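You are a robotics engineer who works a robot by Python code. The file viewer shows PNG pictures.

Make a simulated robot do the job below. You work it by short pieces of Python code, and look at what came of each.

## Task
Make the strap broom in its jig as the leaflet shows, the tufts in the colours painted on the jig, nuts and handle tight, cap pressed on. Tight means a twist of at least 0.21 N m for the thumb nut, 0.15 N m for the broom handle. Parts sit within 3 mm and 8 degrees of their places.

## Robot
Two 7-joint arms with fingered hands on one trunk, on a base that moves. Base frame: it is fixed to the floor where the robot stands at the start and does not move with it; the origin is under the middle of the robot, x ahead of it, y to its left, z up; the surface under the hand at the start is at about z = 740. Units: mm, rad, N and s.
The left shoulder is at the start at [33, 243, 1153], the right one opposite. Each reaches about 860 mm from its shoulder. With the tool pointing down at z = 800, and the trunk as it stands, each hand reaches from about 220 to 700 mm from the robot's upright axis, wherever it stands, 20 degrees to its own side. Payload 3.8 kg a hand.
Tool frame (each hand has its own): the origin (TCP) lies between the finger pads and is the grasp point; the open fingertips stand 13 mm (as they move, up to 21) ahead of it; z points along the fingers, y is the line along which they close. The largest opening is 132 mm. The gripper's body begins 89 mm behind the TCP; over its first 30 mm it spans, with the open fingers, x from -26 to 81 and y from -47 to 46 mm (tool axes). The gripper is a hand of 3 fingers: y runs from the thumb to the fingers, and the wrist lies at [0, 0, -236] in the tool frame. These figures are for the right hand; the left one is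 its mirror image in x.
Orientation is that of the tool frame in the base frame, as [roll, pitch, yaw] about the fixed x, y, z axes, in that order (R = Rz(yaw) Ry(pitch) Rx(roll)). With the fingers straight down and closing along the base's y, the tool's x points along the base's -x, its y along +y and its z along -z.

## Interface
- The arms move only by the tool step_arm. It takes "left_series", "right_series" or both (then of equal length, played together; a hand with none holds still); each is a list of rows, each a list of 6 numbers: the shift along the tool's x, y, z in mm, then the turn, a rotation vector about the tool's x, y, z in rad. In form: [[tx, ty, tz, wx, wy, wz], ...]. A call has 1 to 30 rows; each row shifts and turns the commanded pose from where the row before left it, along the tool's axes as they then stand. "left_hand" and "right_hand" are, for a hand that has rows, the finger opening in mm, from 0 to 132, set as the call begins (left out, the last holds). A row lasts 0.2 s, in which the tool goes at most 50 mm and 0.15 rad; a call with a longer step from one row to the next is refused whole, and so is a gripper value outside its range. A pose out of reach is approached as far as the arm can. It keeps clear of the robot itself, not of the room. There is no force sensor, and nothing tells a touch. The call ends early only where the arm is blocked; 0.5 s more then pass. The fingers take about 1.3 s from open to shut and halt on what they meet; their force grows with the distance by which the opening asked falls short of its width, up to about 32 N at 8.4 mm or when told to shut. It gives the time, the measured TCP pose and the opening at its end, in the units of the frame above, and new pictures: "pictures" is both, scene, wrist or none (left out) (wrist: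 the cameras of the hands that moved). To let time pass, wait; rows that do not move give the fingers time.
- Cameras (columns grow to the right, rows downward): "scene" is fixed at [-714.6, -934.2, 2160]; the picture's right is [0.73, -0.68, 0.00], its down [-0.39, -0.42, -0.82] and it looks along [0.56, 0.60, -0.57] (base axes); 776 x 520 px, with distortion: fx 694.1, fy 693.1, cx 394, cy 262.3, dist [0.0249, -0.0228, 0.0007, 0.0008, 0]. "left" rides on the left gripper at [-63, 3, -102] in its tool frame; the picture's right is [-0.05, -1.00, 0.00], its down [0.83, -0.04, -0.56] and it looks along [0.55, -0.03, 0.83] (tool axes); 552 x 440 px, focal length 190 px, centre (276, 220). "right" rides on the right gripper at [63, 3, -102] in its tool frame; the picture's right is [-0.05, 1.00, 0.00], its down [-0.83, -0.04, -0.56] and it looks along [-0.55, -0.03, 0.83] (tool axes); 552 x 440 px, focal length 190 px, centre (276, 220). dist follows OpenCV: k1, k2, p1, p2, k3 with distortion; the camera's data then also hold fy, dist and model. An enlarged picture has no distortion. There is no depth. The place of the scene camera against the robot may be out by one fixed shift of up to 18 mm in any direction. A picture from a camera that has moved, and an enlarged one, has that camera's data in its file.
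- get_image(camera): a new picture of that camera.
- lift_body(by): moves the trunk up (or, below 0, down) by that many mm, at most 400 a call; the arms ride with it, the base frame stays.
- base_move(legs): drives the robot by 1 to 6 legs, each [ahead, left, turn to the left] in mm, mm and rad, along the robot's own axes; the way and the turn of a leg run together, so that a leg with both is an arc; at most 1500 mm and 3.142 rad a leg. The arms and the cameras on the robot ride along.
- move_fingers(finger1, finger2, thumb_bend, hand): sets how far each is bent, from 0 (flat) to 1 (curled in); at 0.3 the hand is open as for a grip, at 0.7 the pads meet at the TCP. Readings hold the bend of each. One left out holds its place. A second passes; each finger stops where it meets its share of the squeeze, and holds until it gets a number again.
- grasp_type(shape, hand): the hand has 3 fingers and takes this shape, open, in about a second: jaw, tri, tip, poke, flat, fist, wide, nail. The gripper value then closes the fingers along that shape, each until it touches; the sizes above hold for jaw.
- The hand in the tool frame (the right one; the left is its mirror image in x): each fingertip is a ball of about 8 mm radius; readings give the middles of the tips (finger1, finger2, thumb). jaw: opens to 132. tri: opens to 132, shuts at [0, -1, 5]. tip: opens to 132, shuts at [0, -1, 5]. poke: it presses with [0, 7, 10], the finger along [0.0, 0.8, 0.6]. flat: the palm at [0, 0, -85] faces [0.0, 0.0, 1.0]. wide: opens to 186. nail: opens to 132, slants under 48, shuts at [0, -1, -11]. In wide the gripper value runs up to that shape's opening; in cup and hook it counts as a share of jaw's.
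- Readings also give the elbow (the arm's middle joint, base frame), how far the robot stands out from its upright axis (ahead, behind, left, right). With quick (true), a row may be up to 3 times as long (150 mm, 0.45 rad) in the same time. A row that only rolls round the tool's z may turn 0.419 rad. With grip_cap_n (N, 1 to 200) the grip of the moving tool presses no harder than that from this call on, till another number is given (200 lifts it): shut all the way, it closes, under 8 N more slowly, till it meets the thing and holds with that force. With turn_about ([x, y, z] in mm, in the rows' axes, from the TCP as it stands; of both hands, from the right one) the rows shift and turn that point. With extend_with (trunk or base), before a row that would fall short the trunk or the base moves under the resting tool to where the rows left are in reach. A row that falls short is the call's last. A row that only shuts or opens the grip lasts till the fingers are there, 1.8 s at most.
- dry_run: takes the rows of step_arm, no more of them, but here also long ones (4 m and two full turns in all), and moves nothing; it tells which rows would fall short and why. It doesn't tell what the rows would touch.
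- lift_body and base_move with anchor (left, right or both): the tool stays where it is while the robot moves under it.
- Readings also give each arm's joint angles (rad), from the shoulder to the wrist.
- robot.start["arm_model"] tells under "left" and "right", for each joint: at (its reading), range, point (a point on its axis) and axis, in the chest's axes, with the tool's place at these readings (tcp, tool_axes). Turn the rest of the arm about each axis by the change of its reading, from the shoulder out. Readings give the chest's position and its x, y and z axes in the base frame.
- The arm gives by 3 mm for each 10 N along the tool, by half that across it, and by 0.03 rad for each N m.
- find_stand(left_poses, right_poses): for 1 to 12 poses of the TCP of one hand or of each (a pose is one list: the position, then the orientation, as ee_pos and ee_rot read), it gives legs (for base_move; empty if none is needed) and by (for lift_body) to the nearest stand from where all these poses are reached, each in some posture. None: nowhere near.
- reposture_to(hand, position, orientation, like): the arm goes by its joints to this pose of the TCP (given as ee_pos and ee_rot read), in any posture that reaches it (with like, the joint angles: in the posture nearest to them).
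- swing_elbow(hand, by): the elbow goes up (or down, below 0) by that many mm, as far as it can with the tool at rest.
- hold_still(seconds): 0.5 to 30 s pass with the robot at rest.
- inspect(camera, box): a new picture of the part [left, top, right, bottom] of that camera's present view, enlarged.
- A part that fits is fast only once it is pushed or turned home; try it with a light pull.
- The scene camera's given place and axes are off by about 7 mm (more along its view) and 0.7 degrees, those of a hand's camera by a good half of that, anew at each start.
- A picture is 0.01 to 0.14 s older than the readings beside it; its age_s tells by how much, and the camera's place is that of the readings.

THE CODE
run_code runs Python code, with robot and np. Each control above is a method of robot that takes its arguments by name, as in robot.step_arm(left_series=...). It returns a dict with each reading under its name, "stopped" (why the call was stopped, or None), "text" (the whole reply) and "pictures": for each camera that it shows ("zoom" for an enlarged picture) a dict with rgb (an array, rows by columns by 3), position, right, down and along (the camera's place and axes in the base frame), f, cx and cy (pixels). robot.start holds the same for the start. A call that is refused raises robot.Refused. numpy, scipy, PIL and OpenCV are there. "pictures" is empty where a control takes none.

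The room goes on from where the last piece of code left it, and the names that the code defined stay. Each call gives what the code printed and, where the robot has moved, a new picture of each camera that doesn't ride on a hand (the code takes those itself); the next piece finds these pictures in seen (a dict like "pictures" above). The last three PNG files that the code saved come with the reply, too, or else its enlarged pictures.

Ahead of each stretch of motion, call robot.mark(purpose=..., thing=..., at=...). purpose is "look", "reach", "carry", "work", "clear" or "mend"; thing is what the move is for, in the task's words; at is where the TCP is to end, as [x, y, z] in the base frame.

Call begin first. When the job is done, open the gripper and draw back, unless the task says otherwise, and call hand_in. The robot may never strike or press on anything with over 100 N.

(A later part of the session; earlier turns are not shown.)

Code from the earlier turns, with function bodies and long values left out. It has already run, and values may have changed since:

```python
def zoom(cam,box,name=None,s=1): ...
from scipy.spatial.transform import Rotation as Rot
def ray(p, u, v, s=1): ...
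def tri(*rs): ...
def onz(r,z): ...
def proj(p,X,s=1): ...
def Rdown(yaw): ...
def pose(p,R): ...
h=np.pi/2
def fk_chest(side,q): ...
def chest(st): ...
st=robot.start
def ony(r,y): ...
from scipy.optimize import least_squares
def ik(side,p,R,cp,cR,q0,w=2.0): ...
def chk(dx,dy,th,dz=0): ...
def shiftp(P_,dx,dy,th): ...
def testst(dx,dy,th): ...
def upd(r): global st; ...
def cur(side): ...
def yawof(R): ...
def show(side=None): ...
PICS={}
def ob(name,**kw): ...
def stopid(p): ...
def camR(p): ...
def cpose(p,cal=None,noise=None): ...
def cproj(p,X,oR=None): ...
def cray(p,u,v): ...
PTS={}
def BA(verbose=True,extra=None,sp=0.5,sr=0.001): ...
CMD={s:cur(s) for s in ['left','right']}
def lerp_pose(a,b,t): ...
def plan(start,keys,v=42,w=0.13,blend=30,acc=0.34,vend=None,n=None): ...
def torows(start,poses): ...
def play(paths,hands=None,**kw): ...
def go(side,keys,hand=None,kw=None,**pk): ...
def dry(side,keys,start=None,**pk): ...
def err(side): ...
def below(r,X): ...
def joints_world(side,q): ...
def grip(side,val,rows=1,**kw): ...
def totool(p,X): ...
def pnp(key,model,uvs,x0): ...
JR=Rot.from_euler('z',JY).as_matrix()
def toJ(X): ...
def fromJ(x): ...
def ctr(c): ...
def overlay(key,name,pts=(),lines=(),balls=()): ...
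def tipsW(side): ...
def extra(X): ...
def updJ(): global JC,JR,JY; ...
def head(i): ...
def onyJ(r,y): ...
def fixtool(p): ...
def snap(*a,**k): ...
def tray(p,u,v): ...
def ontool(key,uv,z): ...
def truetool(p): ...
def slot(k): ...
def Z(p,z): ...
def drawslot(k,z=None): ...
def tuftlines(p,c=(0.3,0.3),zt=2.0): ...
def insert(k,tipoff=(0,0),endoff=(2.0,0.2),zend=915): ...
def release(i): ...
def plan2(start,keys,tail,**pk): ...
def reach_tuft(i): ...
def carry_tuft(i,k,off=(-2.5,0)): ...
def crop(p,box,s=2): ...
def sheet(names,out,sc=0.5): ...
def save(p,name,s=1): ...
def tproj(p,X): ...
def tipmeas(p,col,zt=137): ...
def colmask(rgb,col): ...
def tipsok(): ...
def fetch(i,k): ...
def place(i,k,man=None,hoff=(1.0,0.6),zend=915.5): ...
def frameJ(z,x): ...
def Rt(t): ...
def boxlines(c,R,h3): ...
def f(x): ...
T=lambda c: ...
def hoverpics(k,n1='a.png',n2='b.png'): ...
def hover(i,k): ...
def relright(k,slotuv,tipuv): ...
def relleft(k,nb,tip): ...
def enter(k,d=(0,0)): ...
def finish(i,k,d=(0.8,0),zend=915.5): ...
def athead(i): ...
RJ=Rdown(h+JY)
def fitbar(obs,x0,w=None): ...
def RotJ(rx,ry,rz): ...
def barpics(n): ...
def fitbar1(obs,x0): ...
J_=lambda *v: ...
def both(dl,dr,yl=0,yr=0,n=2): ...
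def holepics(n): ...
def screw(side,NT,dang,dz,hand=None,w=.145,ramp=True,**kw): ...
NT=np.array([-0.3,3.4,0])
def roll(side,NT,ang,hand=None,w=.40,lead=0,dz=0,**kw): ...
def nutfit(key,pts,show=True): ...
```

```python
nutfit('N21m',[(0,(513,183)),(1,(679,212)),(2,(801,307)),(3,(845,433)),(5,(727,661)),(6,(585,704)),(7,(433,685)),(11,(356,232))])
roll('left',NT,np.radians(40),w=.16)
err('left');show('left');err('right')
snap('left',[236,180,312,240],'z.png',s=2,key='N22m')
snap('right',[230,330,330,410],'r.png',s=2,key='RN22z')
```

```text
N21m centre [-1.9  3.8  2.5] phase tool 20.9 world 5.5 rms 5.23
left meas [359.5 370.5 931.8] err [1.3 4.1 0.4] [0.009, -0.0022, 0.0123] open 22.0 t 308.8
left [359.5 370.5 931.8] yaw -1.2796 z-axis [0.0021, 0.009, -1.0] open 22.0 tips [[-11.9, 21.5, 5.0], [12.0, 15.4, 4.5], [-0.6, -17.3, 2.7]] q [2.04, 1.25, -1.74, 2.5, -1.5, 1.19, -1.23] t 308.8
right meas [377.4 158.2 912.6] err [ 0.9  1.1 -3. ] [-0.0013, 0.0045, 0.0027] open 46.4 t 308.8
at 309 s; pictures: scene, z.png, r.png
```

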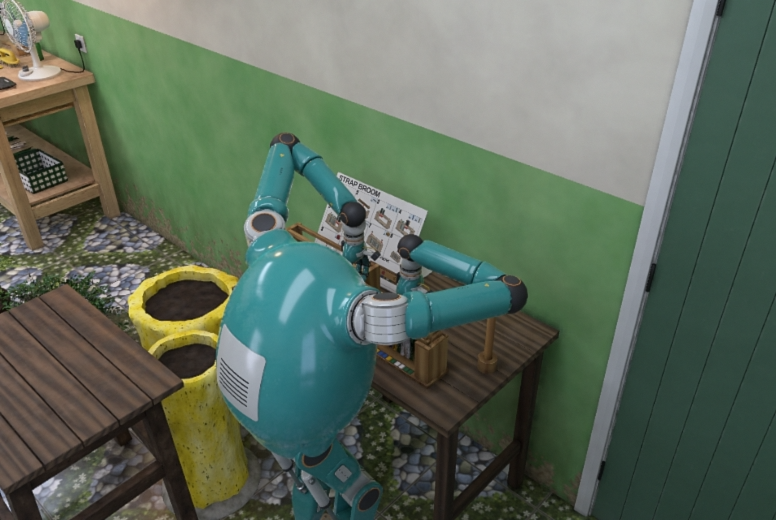

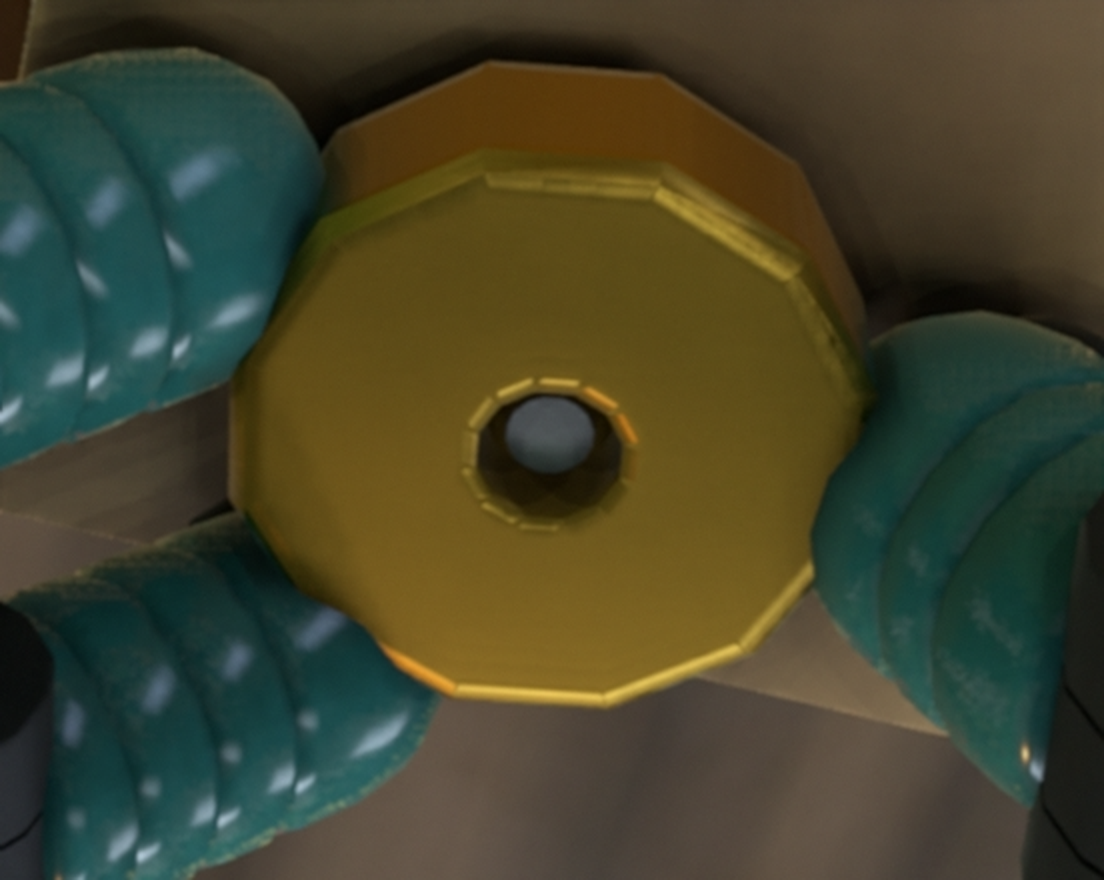

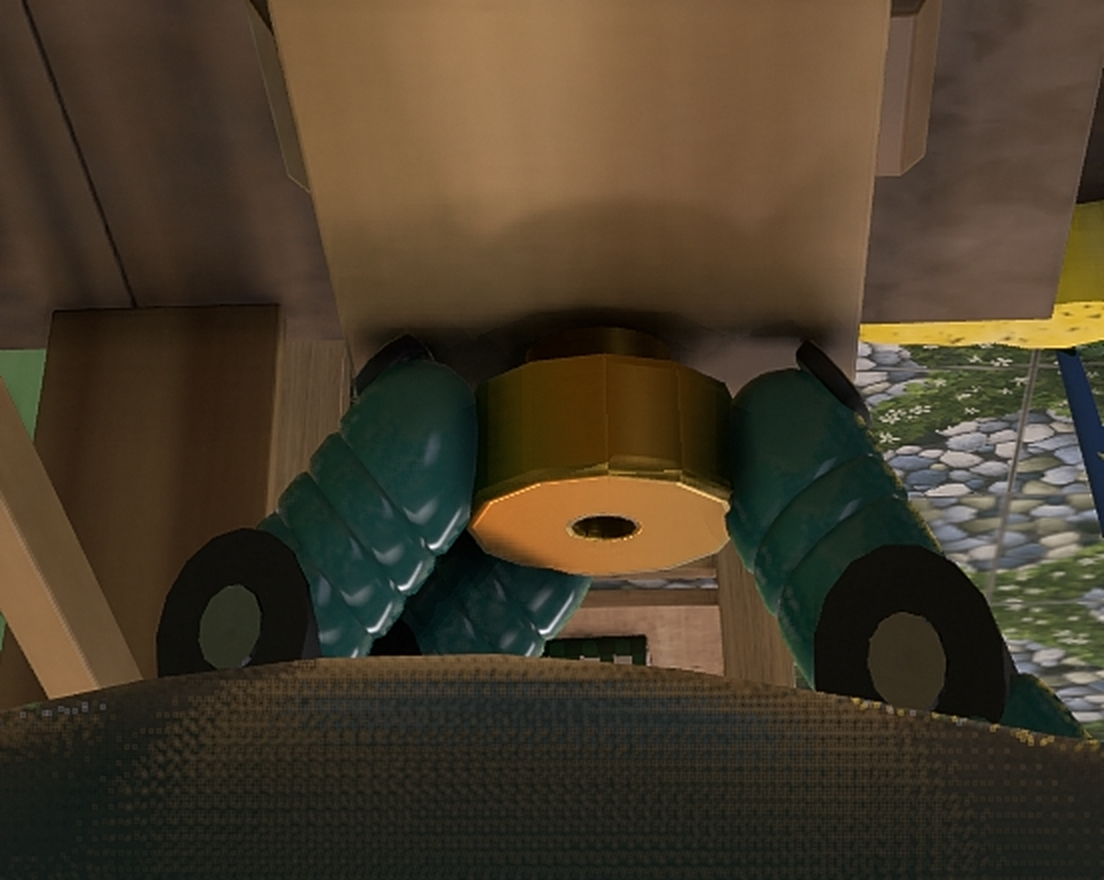

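```python
nutfit('N22m',[(0,(486,185)),(1,(654,196)),(2,(787,281)),(5,(739,645)),(6,(605,696)),(7,(455,685)),(11,(334,247))])
for i in (23,24):
    roll('left',NT,np.radians(24),w=.15)
    err('left')
    snap('left',[236,180,312,240],'z%d.png'%i,s=2,key='N%dm'%i)
show('left');err('right')
snap('right',[230,330,330,410],'r.png',s=2,key='RN24z')
```

```text
N22m centre [-2.1  3.9  2.6] phase tool 16.3 world 0.4 rms 2.88
left meas [360.7 371.8 932.1] err [2.5 3.9 0.7] [0.0112, 0.0011, 0.0172] open 21.8 t 309.9
t: 311.2
left_ee_pos: [363.0, 375.1, 932.4]
left_ee_rot: [-3.141, -0.008, 1.027]
left_opening: 21.4
left_shape: jaw
left_bend: [0.62, 0.7, 0.64]
left_fingertips: [[-11.9, 21.5, 5.0], [11.8, 10.1, 2.9], [-0.6, -17.3, 2.7]]
left_joint angles: [1.976, 1.255, -1.723, 2.48, -1.52, 1.201, -2.096]
left_elbow: [335.4, 652.5, 1278.5]
right_ee_pos: [376.9, 158.1, 912.6]
right_ee_rot: [3.139, -0.004, -1.501]
right_opening: 46.4
right_shape: jaw
right_bend: [0.56, 0.56, 0.56]
right_fingertips: [[11.4, 31.5, 4.8], [-12.0, 31.0, 4.4], [-1.0, -31.7, 3.6]]
right_joint angles: [1.555, 0.745, -1.211, 2.232, 1.484, -1.618, -1.412]
right_elbow: [415.6, -143.4, 1135.4]
left joints allow a turn about the tool's z of: [0.873, -5.061]
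trunk travel left (down, up): [-454.0, 28.0]
robot x, y, heading: [61.6, 205.6, -0.002]
stands out: [413.0, 280.0, 522.0, 401.0]
chest position: [67.2, 204.9, 1162.2]
chest axes: [[0.9719, -0.0003, -0.2356], [0.0, 1.0, -0.0009], [0.2356, 0.0009, 0.9719]]
Traceback (most recent call last):
  File "code127", line 3, in <module>
    roll('left',NT,np.radians(24),w=.15)
    ~~~~^^^^^^^^^^^^^^^^^^^^^^^^^^^^^^^^
  File "code118", line 13, in roll
    if r['stopped'] or e>6 or er>.06: print(r['text'][:1200]);raise RuntimeError('roll fell short %.1f %.3f'%(e,er))
                                                              ^^^^^^^^^^^^^^^^^^^^^^^^^^^^^^^^^^^^^^^^^^^^^^^^^^^^^^
RuntimeError: roll fell short 7.4 0.017
at 311 s; pictures: scene, z23.png
```

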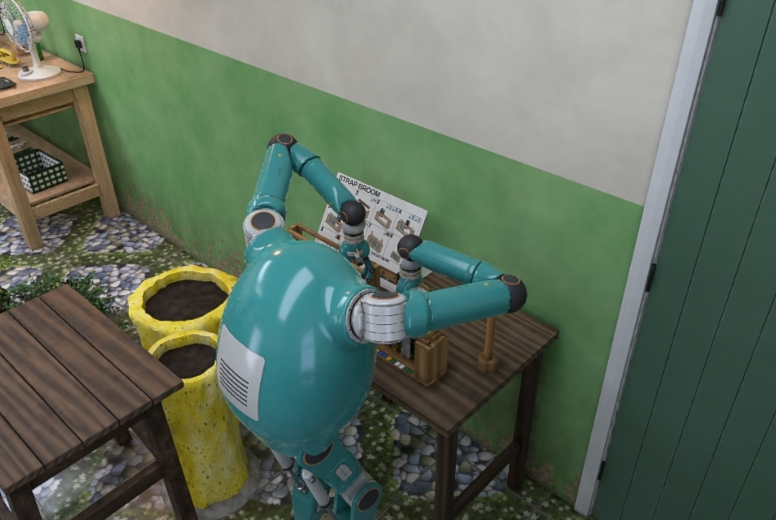

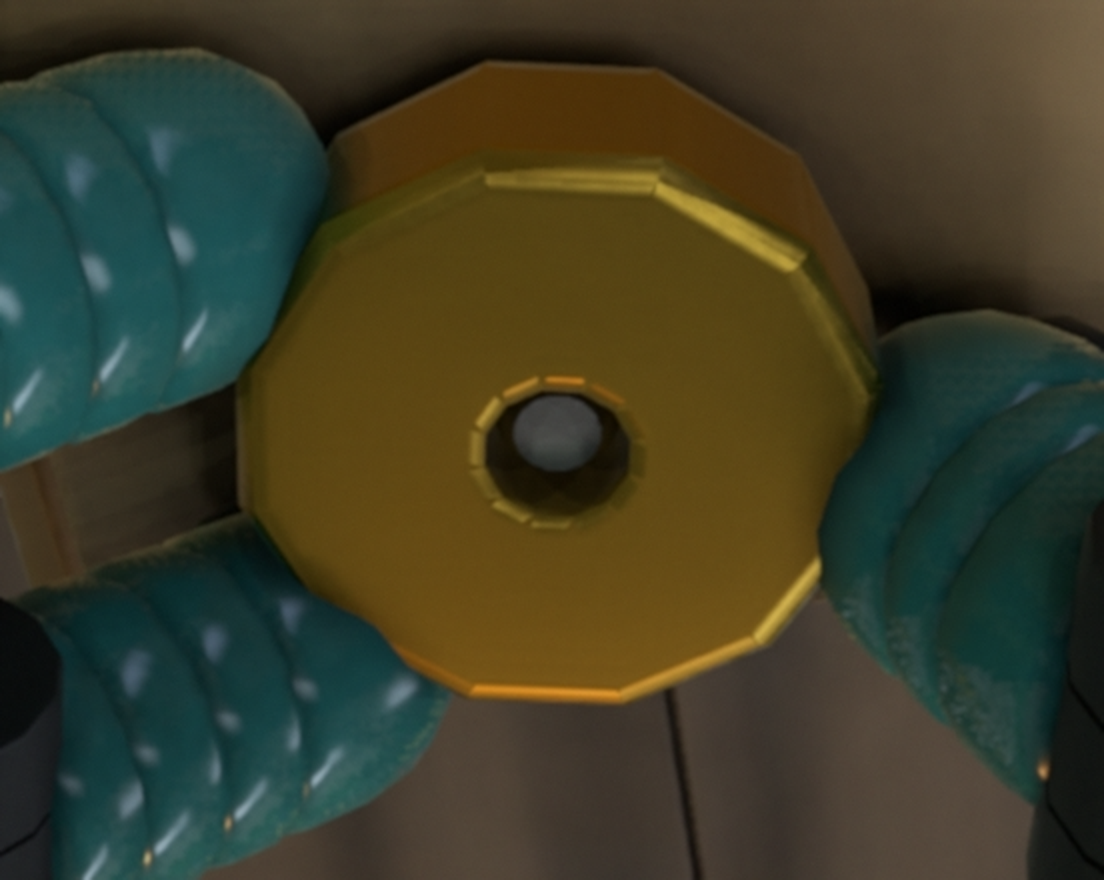

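```python
err('left');err('right')
snap('left',[226,170,322,250],'z.png',s=2,key='N24m')
snap('left',None,'l.png',s=2,key='N24')
snap('right',[230,330,330,410],'r.png',s=2,key='RN24z')
```

```text
left meas [363.  375.1 932.4] err [4.2 6.  1. ] [0.0071, -0.0037, 0.0151] open 21.4 t 311.2
right meas [376.9 158.1 912.6] err [ 0.4  1.  -3. ] [-0.0042, 0.0023, 0.0057] open 46.4 t 311.2
at 311 s; pictures: z.png, l.png, r.png
```

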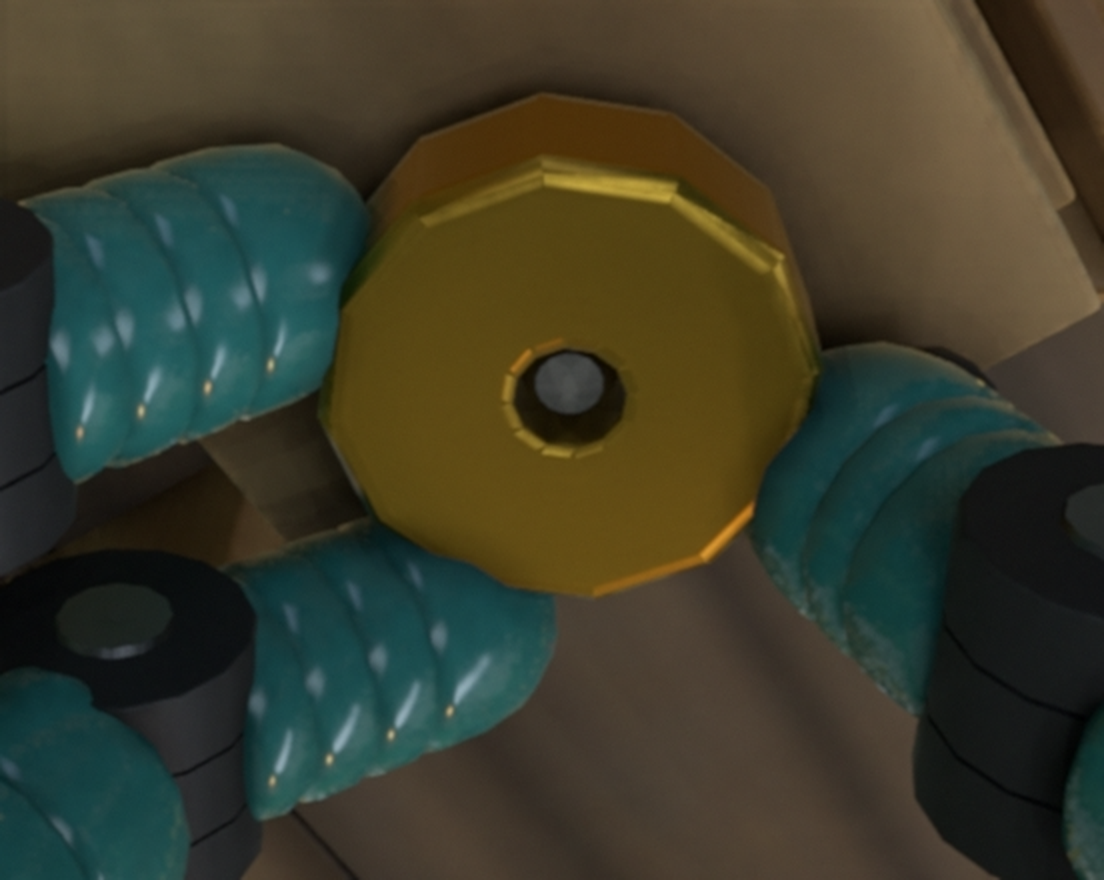

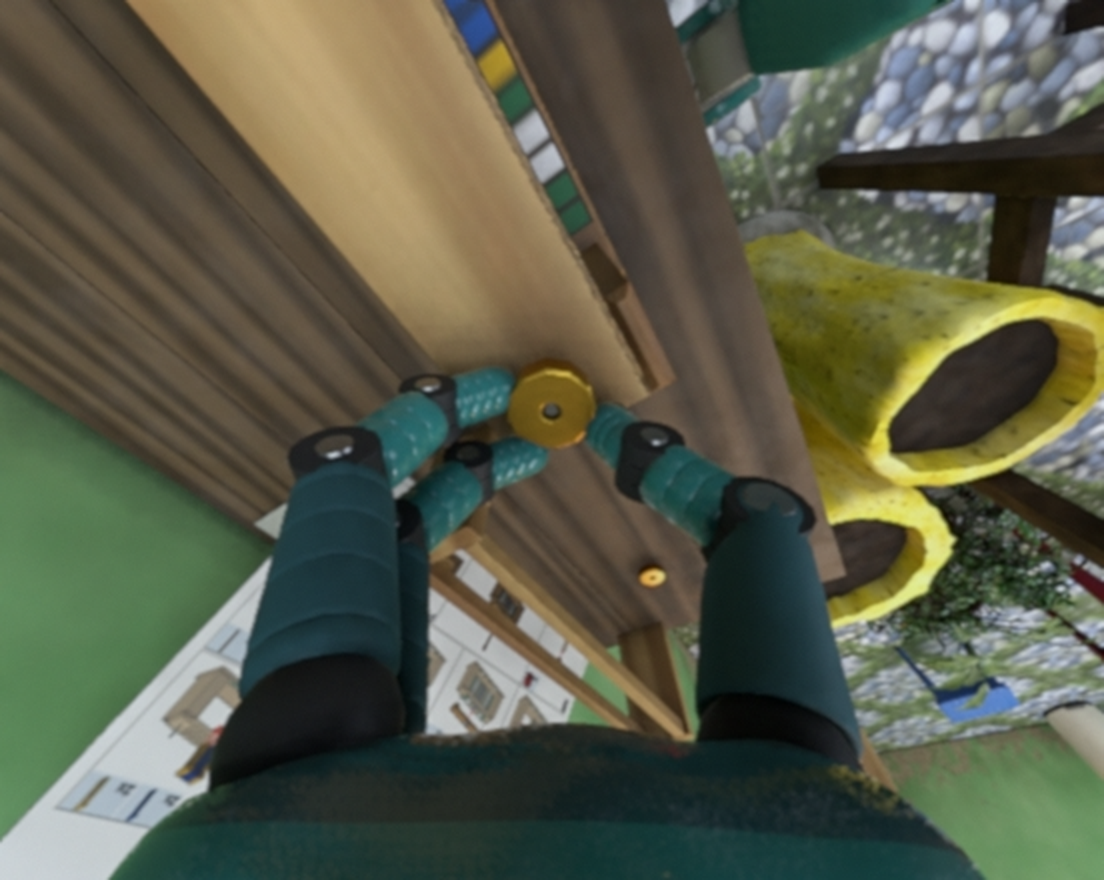

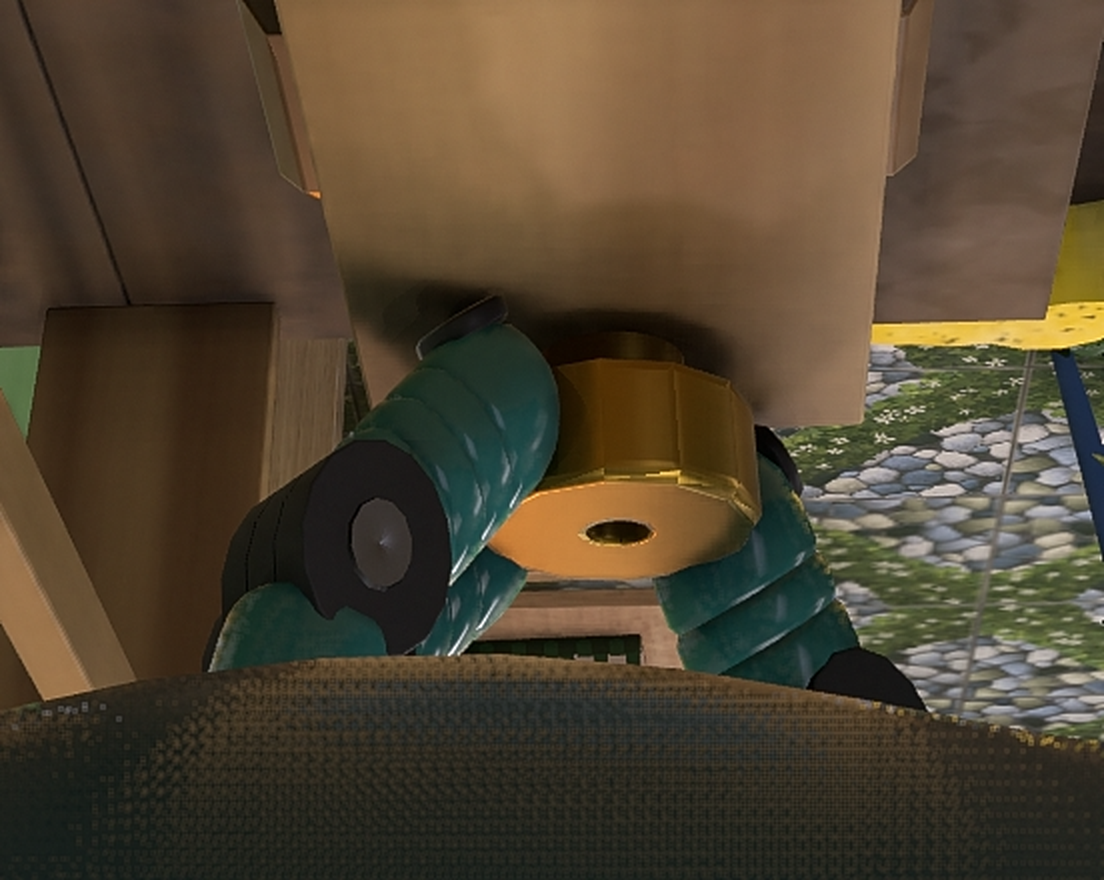

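```python
robot.mark(purpose='clear',thing='thumb nut',at=[359,369,975])
p,R=CMD['left']
play({'left':[(p+[0,0,1],R),(p+[0,0,4],R)]},{'left':50})
err('left');err('right')
snap('left',None,'l.png',s=2,key='N25')
snap('left',[226,170,322,250],'z.png',s=2,key='N25m')
snap('right',[230,330,330,410],'r.png',s=2,key='RN25z')
import cv2
def relrot(k0,k1,mask):
    A=PICS[k0];B=PICS[k1]
    a=cv2.cvtColor(A['rgb'].astype(np.uint8),cv2.COLOR_RGB2GRAY);b=cv2.cvtColor(B['rgb'].astype(np.uint8),cv2.COLOR_RGB2GRAY)
    pts=cv2.goodFeaturesToTrack(a,300,0.01,5,mask=mask)
    q,s_,e_=cv2.calcOpticalFlowPyrLK(a,b,pts,None,winSize=(17,17),maxLevel=2)
    pts=pts[s_[:,0]==1,0];q=q[s_[:,0]==1,0]
    s=A['s']
    d0=np.array([tray(A,(u+.5)*s-.5,(v+.5)*s-.5)[1] for u,v in pts]);d1=np.array([tray(B,(u+.5)*s-.5,(v+.5)*s-.5)[1] for u,v in q])
    r=least_squares(lambda w:(Rot.from_rotvec(w).apply(d1)-d0).ravel(),np.zeros(3),loss='soft_l1',f_scale=.001)
    print(len(pts),'tool turned by',np.round(r.x,4).tolist(),'rms',np.sqrt(np.mean(r.fun**2)))
m=np.zeros((440,552),np.uint8);m[0:360,440:552]=255;m[0:110,370:552]=255
relrot('N24','N25',m)
```

```text
left meas [360.8 369.5 936.7] err [2.  0.4 1.3] [0.002, -0.0006, 0.0021] open 38.1 t 312.1
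right meas [377.5 158.2 912.9] err [ 1.   1.1 -2.7] [0.0009, 0.0017, 0.0057] open 46.4 t 312.1
296 tool turned by [0.0014, -0.0079, 0.0118] rms 0.0013800584422164555
at 312 s; pictures: scene, l.png, z.png, r.png
```

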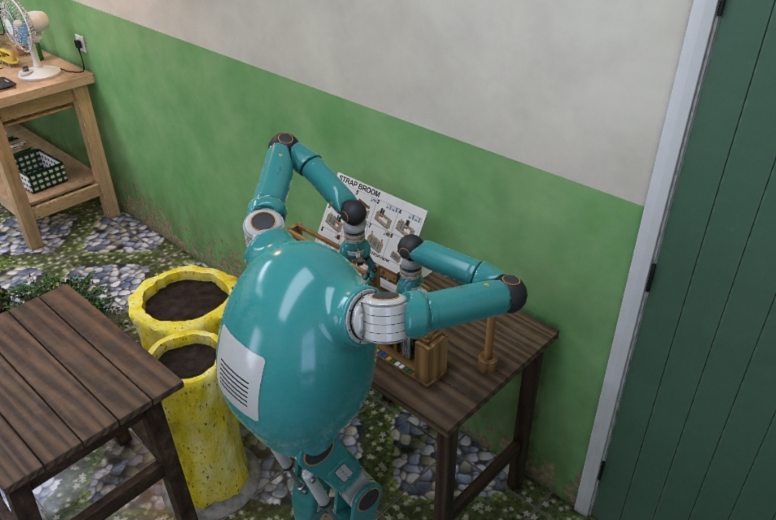

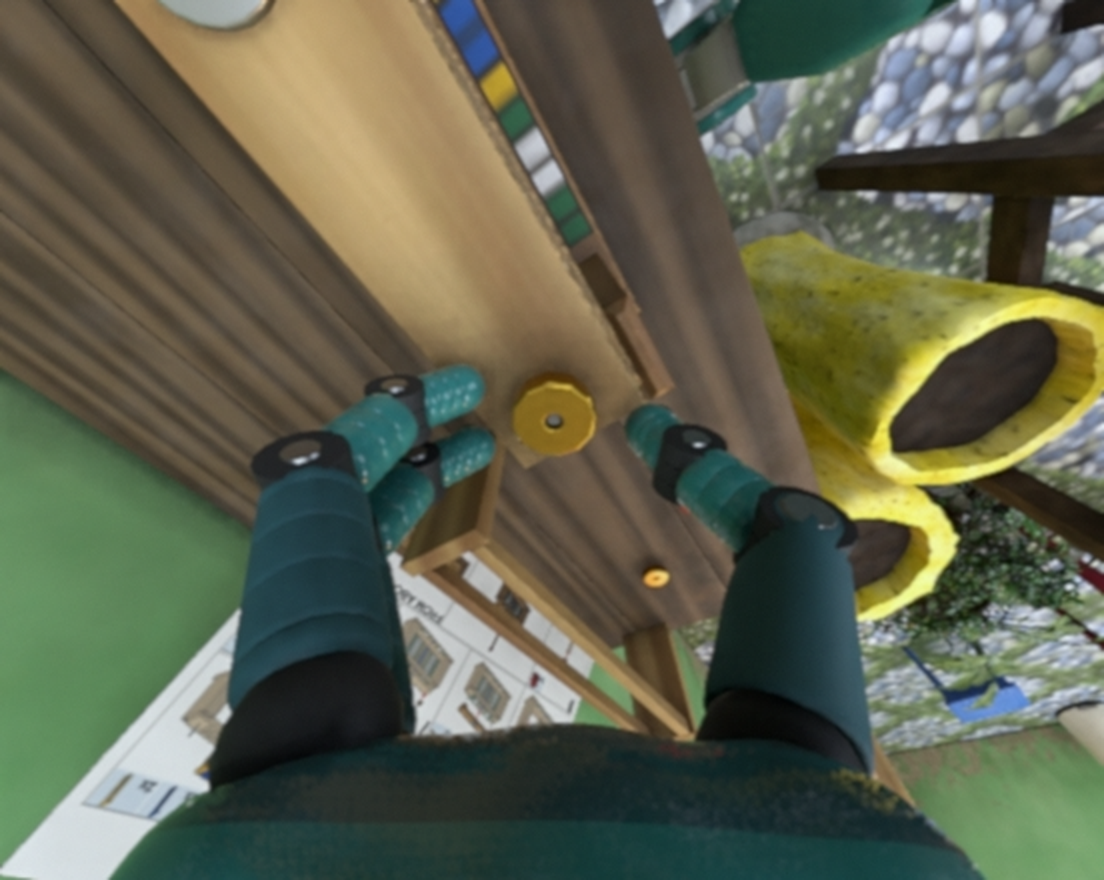

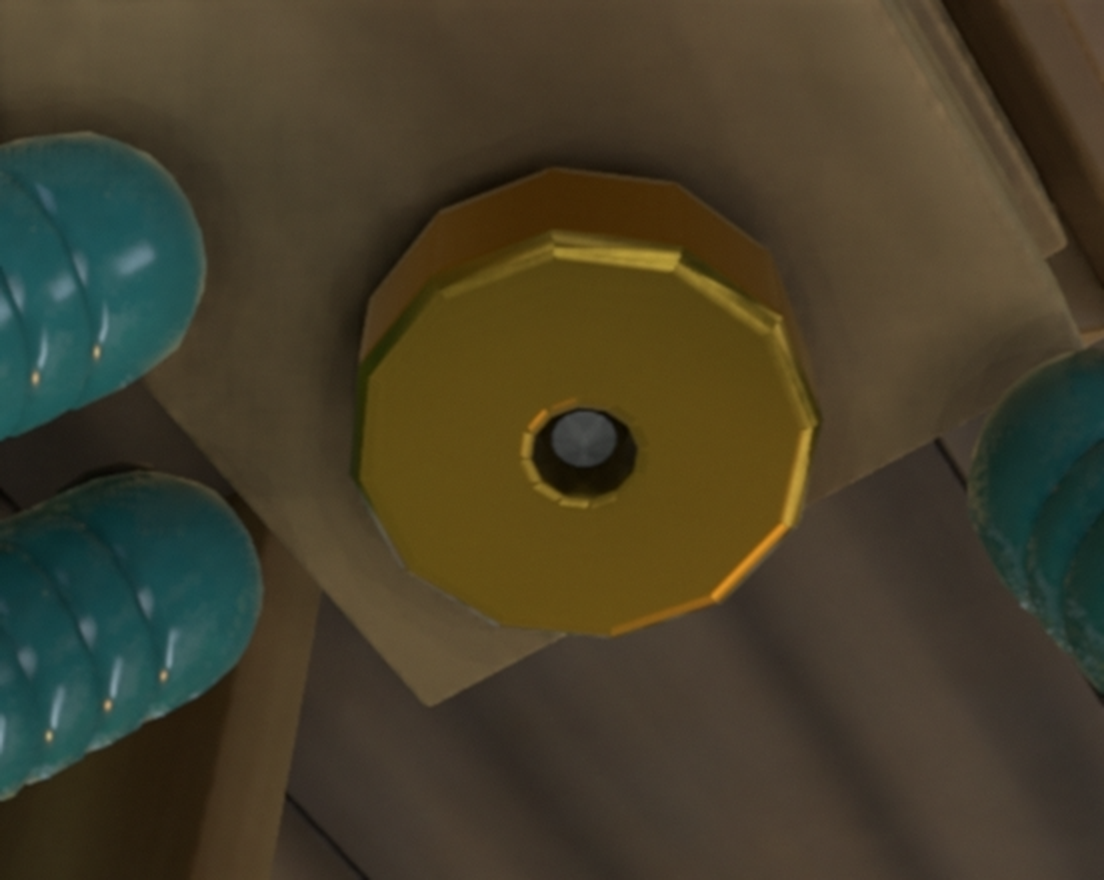

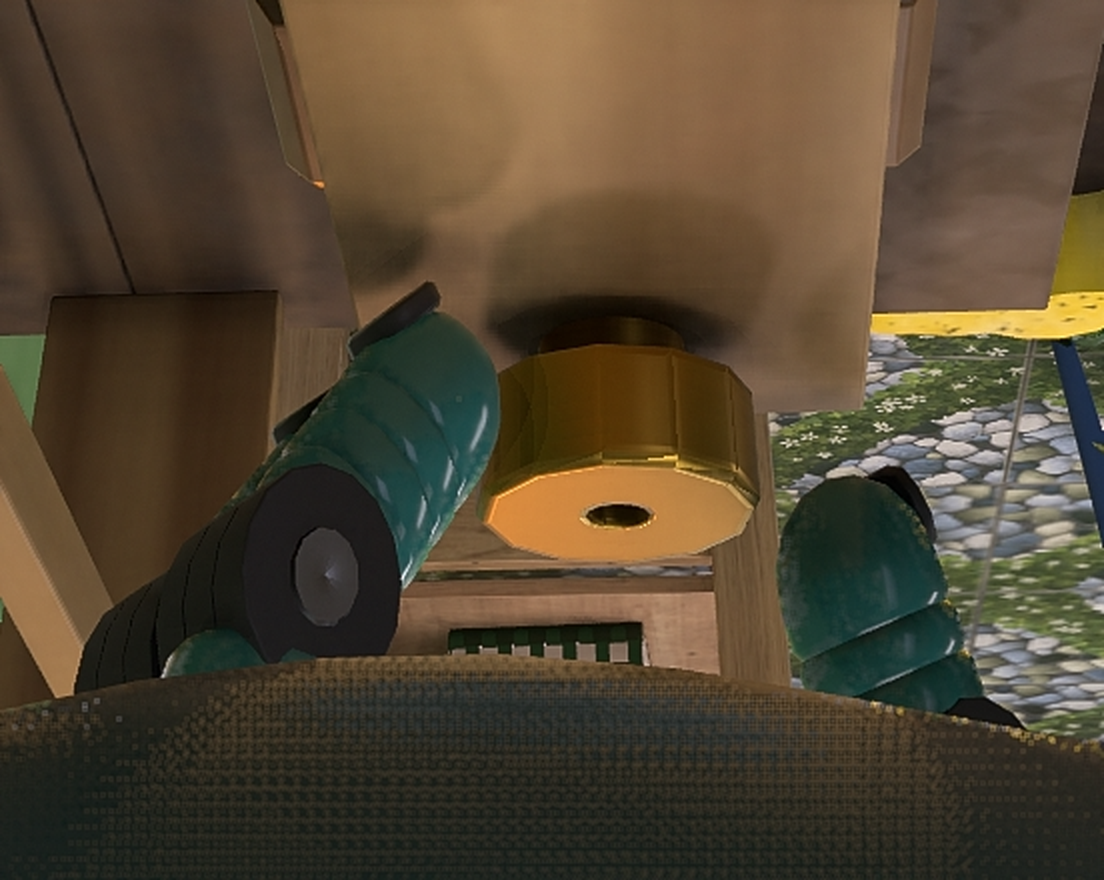

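```python
snap('scene',None,None,s=2,key='S_b')
def shift(k0,k1,box):
    a=cv2.cvtColor(PICS[k0]['rgb'].astype(np.uint8),cv2.COLOR_RGB2GRAY).astype(np.float32);b=cv2.cvtColor(PICS[k1]['rgb'].astype(np.uint8),cv2.COLOR_RGB2GRAY).astype(np.float32)
    l,t,r,bt=box;W=np.eye(2,3,dtype=np.float32)
    cc,W=cv2.findTransformECC(a[t:bt,l:r],b[t:bt,l:r],W,cv2.MOTION_TRANSLATION,(3,100,1e-6),None,1)
    return round(cc,3),np.round(W[:,2],2).tolist()
for k in ('S_a','S10','Sx','Sy','Sh','S6'):
    try: print(k,PICS[k]['rgb'].shape,shift(k,'S_b',(412,352,452,390)),shift(k,'S_b',(472,335,502,378)))
    except Exception as e: print(k,e)
snap('scene',[370,290,520,400],'s.png',s=2,key='S_bz')
```

```text
S_a (520, 776, 3) (0.989, [0.029999999329447746, -0.05000000074505806]) (0.991, [0.07000000029802322, 0.03999999910593033])
S10 OpenCV(4.12.0) /io/opencv/modules/video/src/ecc.cpp:589: error: (-7:Iterations do not converge) The algorithm stopped before its convergence. The correlation is going to be minimized. Images may be uncorrelated or non-overlapped in function 'findTransformECC'

Sx (519, 776, 3) (0.234, [2.390000104904175, -2.430000066757202]) (0.646, [12.479999542236328, 6.840000152587891])
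Sy OpenCV(4.12.0) /io/opencv/modules/video/src/ecc.cpp:589: error: (-7:Iterations do not converge) The algorithm stopped before its convergence. The correlation is going to be minimized. Images may be uncorrelated or non-overlapped in function 'findTransformECC'

Sh (519, 776, 3) (0.589, [6.559999942779541, -6.099999904632568]) (0.656, [12.75, 8.100000381469727])
S6 OpenCV(4.12.0) /io/opencv/modules/video/src/ecc.cpp:589: error: (-7:Iterations do not converge) The algorithm stopped before its convergence. The correlation is going to be minimized. Images may be uncorrelated or non-overlapped in function 'findTransformECC'
at 312 s; pictures: s.png
```

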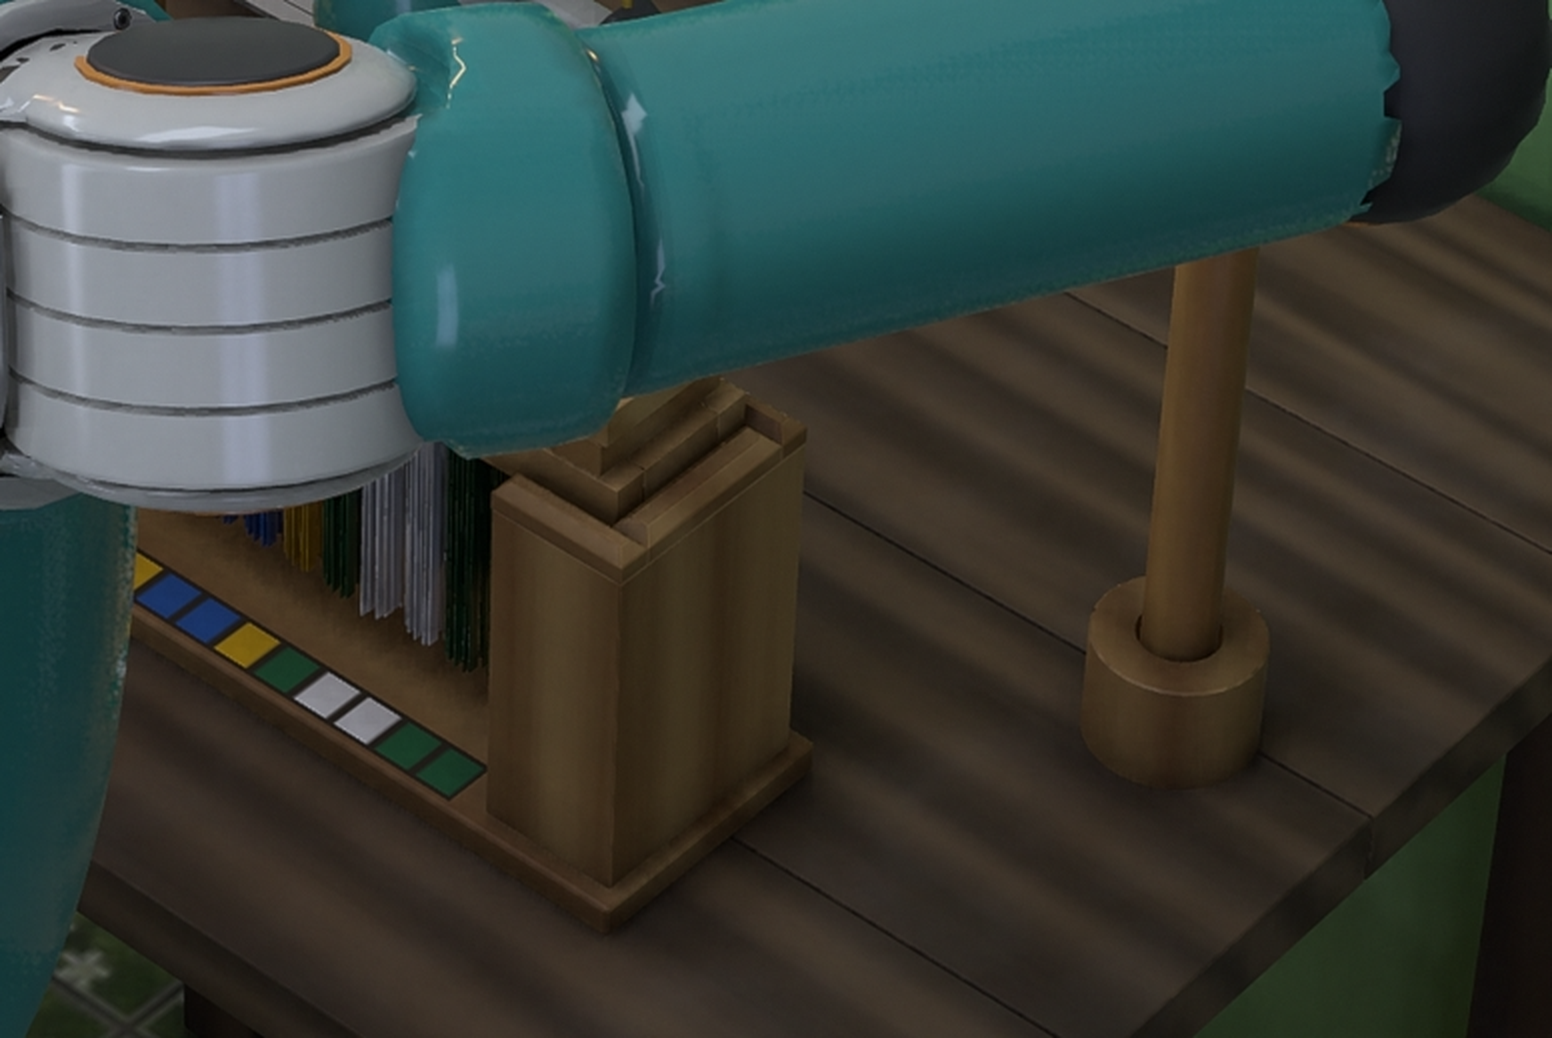

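```python
for uv in [(420,702),(560,703),(700,706),(900,711),(1100,714)]:
    print(uv,np.round(onz(cray('N1',*uv),871),1))
for uv in [(420,658),(700,660),(1100,672)]:
    o,d=cray('N1',*uv); 
    print('lower',uv,[np.round(onz((o,d),z),1).tolist() for z in (850,855,860)])
a=PTS['rackRNo'];dirr=JR[:,1]
for y in (553,716): print(y,a+dirr*(y-a[1])/dirr[1])
overlay('N1','l.png',lines=[np.linspace(a,a+dirr*400,30)])
```

```text
(420, 702) [469.  517.1 871. ]
(560, 703) [464.4 558.8 871. ]
(700, 706) [461.1 601.3 871. ]
(900, 711) [456.7 663.7 871. ]
(1100, 714) [450.9 727.  871. ]
lower (420, 658) [[486.3, 510.0, 850.0], [476.0, 512.1, 855.0], [465.7, 514.2, 860.0]]
lower (700, 660) [[474.7, 613.1, 850.0], [465.3, 608.1, 855.0], [455.8, 603.1, 860.0]]
lower (1100, 672) [[464.2, 768.9, 850.0], [455.4, 753.2, 855.0], [446.7, 737.5, 860.0]]
553 [454.6 553.  871. ]
716 [442.8 716.  871. ]
at 312 s; pictures: l.png
```

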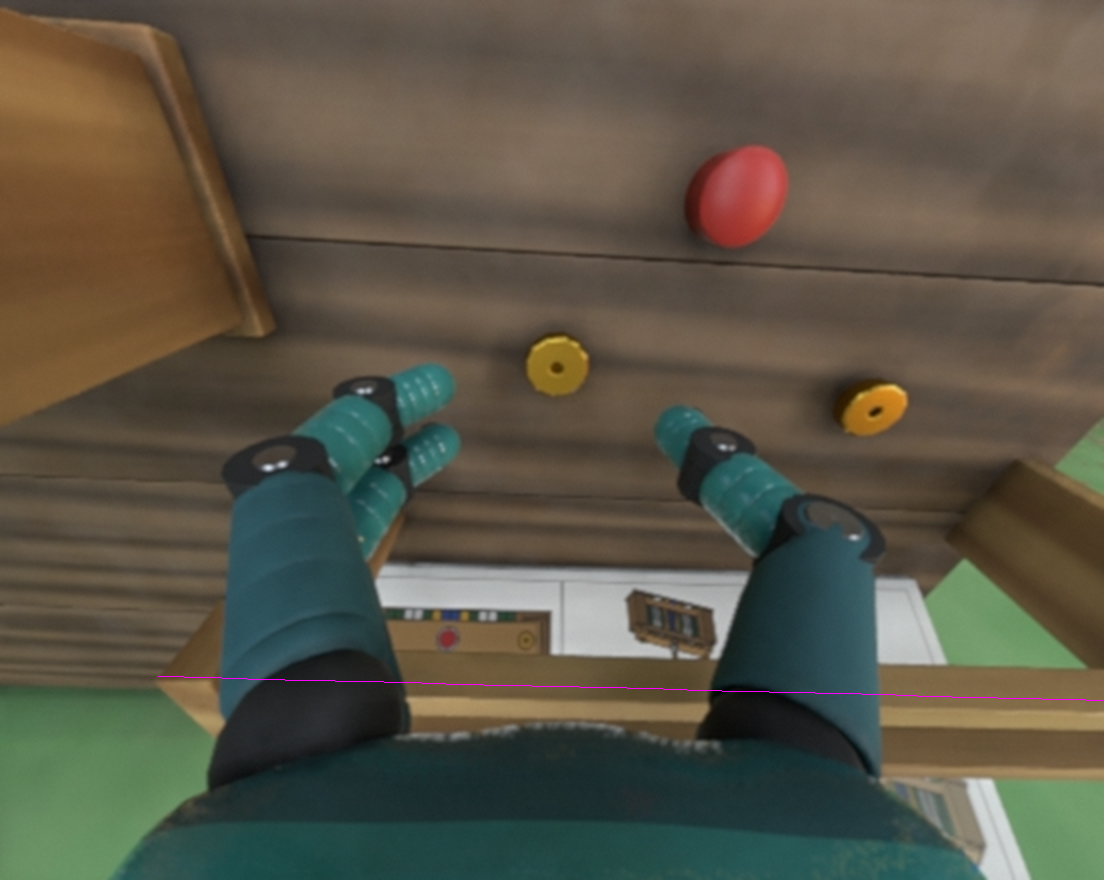

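```python
n1=onz(cray('N1b',574,471),755);print(n1)
RN3=Rdown(np.pi+0.11)
pL,RL=CMD['left'];pR,RR=CMD['right']
y0=np.arctan2(RL[1,1],RL[0,1])-h;print('yaw0',y0)
# left: position path and yaw profile separately
kp=[(Z(pL,975),RL),(np.array([385,560,985.]),RL),(np.array([402,n1[1]+2,950.]),RL),(np.array([406,n1[1]+2,815.]),RL)]
pp=plan(CMD['left'],kp,v=30,blend=[20,60,50,30],vend=6)
N=len(pp);print(N)
iz=max(i for i,(p,_) in enumerate(pp) if p[2]>915)
w=np.r_[0,np.minimum(np.minimum(np.arange(1,iz+1),np.arange(iz,0,-1)),3)].astype(float);w=np.r_[w,np.zeros(N-len(w))]
yw=y0+(np.pi+0.11-y0)*np.cumsum(w)/w.sum()
PL=[(p,Rdown(y)) for (p,_),y in zip(pp,yw)]
print('max step',np.diff(yw).max())
tR=fromJ(np.array([0,-310,938.]));print(tR)
PR=[(pR+[0,0,0.5],RR),(pR+[0,0,2],RR)]
PR+=plan(PR[-1],[(pR+J_(0,-20,22),RJ),(tR,RJ)],v=30)
r=robot.dry_run(left_series=torows(CMD['left'],PL));print(r['text'])
r=robot.dry_run(right_series=torows(CMD['right'],PR));print(r['text'])
q=st['left_joint angles'];cp,cR=chest(st)
for p,R in PL[::3]+[PL[-1]]:
    q,a,b=ik('left',p,R,cp,cR,q); print(np.round(p),np.round(q,2),round(a,1),round(b,3))
```

```text
[409.9 714.3 755. ]
yaw0 -2.1296952515626657
20
max step 0.448440658762705
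[394.4 -80.  938. ]
every row is in reach
left fingertips at the last pose, as now bent (base frame): [[399.0, 683.0, 811.0], [422.0, 687.0, 812.0], [403.0, 749.0, 813.0]]
every row is in reach
right fingertips at the last pose, as now bent (base frame): [[365.0, -95.0, 932.0], [363.0, -71.0, 932.0], [426.0, -79.0, 933.0]]
[359. 369. 945.] [ 2.   1.3 -1.7  2.5 -1.5  1.2 -2.1] 0.0 0.0
[366. 423. 978.] [ 2.1  1.5 -1.7  2.5 -1.4  1.3 -1.5] 0.0 0.0
[378. 508. 982.] [ 2.1  1.8 -1.8  2.4 -1.4  1.3 -0.5] 0.0 0.0
[389. 593. 977.] [ 2.   1.9 -1.8  2.3 -1.4  1.4  0.5] 0.0 0.0
[398. 677. 958.] [ 1.9  2.  -1.9  2.  -1.4  1.3  1.6] 0.0 0.0
[404. 716. 890.] [ 1.8  1.9 -2.   1.9 -1.4  1.1  1.9] 0.0 0.0
[406. 716. 821.] [ 1.7  1.8 -2.1  1.9 -1.4  0.9  1.9] 0.0 0.0
[406. 716. 815.] [ 1.7  1.8 -2.1  1.9 -1.4  0.8  1.9] 0.0 0.0
at 312 s; pictures: scene
```

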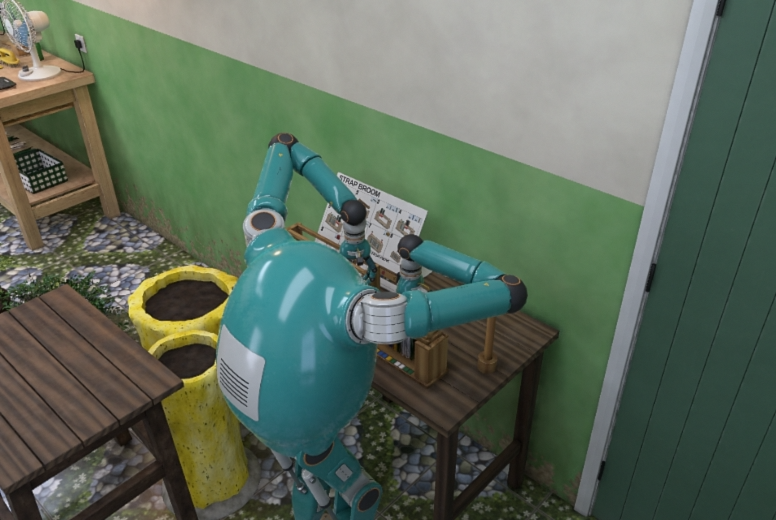

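```python
pp=plan(CMD['left'],kp,v=22,acc=.5,blend=[20,60,50,30],vend=5)
N=len(pp)
iz=max(i for i,(p,_) in enumerate(pp) if p[2]>925)
w=np.r_[0,np.minimum(np.minimum(np.arange(1,iz+1),np.arange(iz,0,-1)),3)].astype(float);w=np.r_[w,np.zeros(N-len(w))]
yw=y0+(np.pi+0.11-y0)*np.cumsum(w)/w.sum()
PL=[(p,Rdown(y)) for (p,_),y in zip(pp,yw)]
print(N,'max step',np.diff(yw).max())
robot.mark(purpose='reach',thing='second thumb nut',at=[410,715,755])
play({'left':PL,'right':PR},{'left':44,'right':76},quick=True)
err('left');err('right');show('left');show('right')
snap('left',None,'l.png',s=2,key='M1')
uv=cproj(PICS['M1'],n1)/2; print(uv)
snap('left',[uv[0]-46,uv[1]-37,uv[0]+46,uv[1]+37],'z.png',s=2,key='M1z')
snap('right',None,'r.png',s=2,key='RM1')
```

```text
25 max step 0.35875252701016436
left meas [406.8 715.9 815.9] err [ 0.8 -0.4  0.9] [0.001, -0.0039, 0.001] open 44.2 t 317.6
right meas [395.8 -80.6 935.5] err [ 1.4 -0.6 -2.5] [0.0009, 0.0017, 0.0037] open 76.0 t 317.6
left [406.8 715.9 815.9] yaw -3.0306 z-axis [0.0039, 0.001, -1.0] open 44.2 tips [[-11.9, 30.0, 5.2], [11.9, 30.9, 4.4], [0.1, -31.4, 3.8]] q [1.72, 1.81, -2.13, 1.86, -1.44, 0.85, 1.95] t 317.6
right [395.8 -80.6 935.5] yaw 1.6466 z-axis [-0.0017, 0.0009, -1.0] open 76.0 tips [[11.7, 46.3, 4.8], [-13.0, 46.0, 4.9], [0.3, -47.3, 3.3]] q [1.26, 1.6, -1.0, 2.37, 1.64, -1.44, -2.12] t 317.6
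[275.7 182.9]
at 318 s; pictures: scene, l.png, z.png, r.png
```

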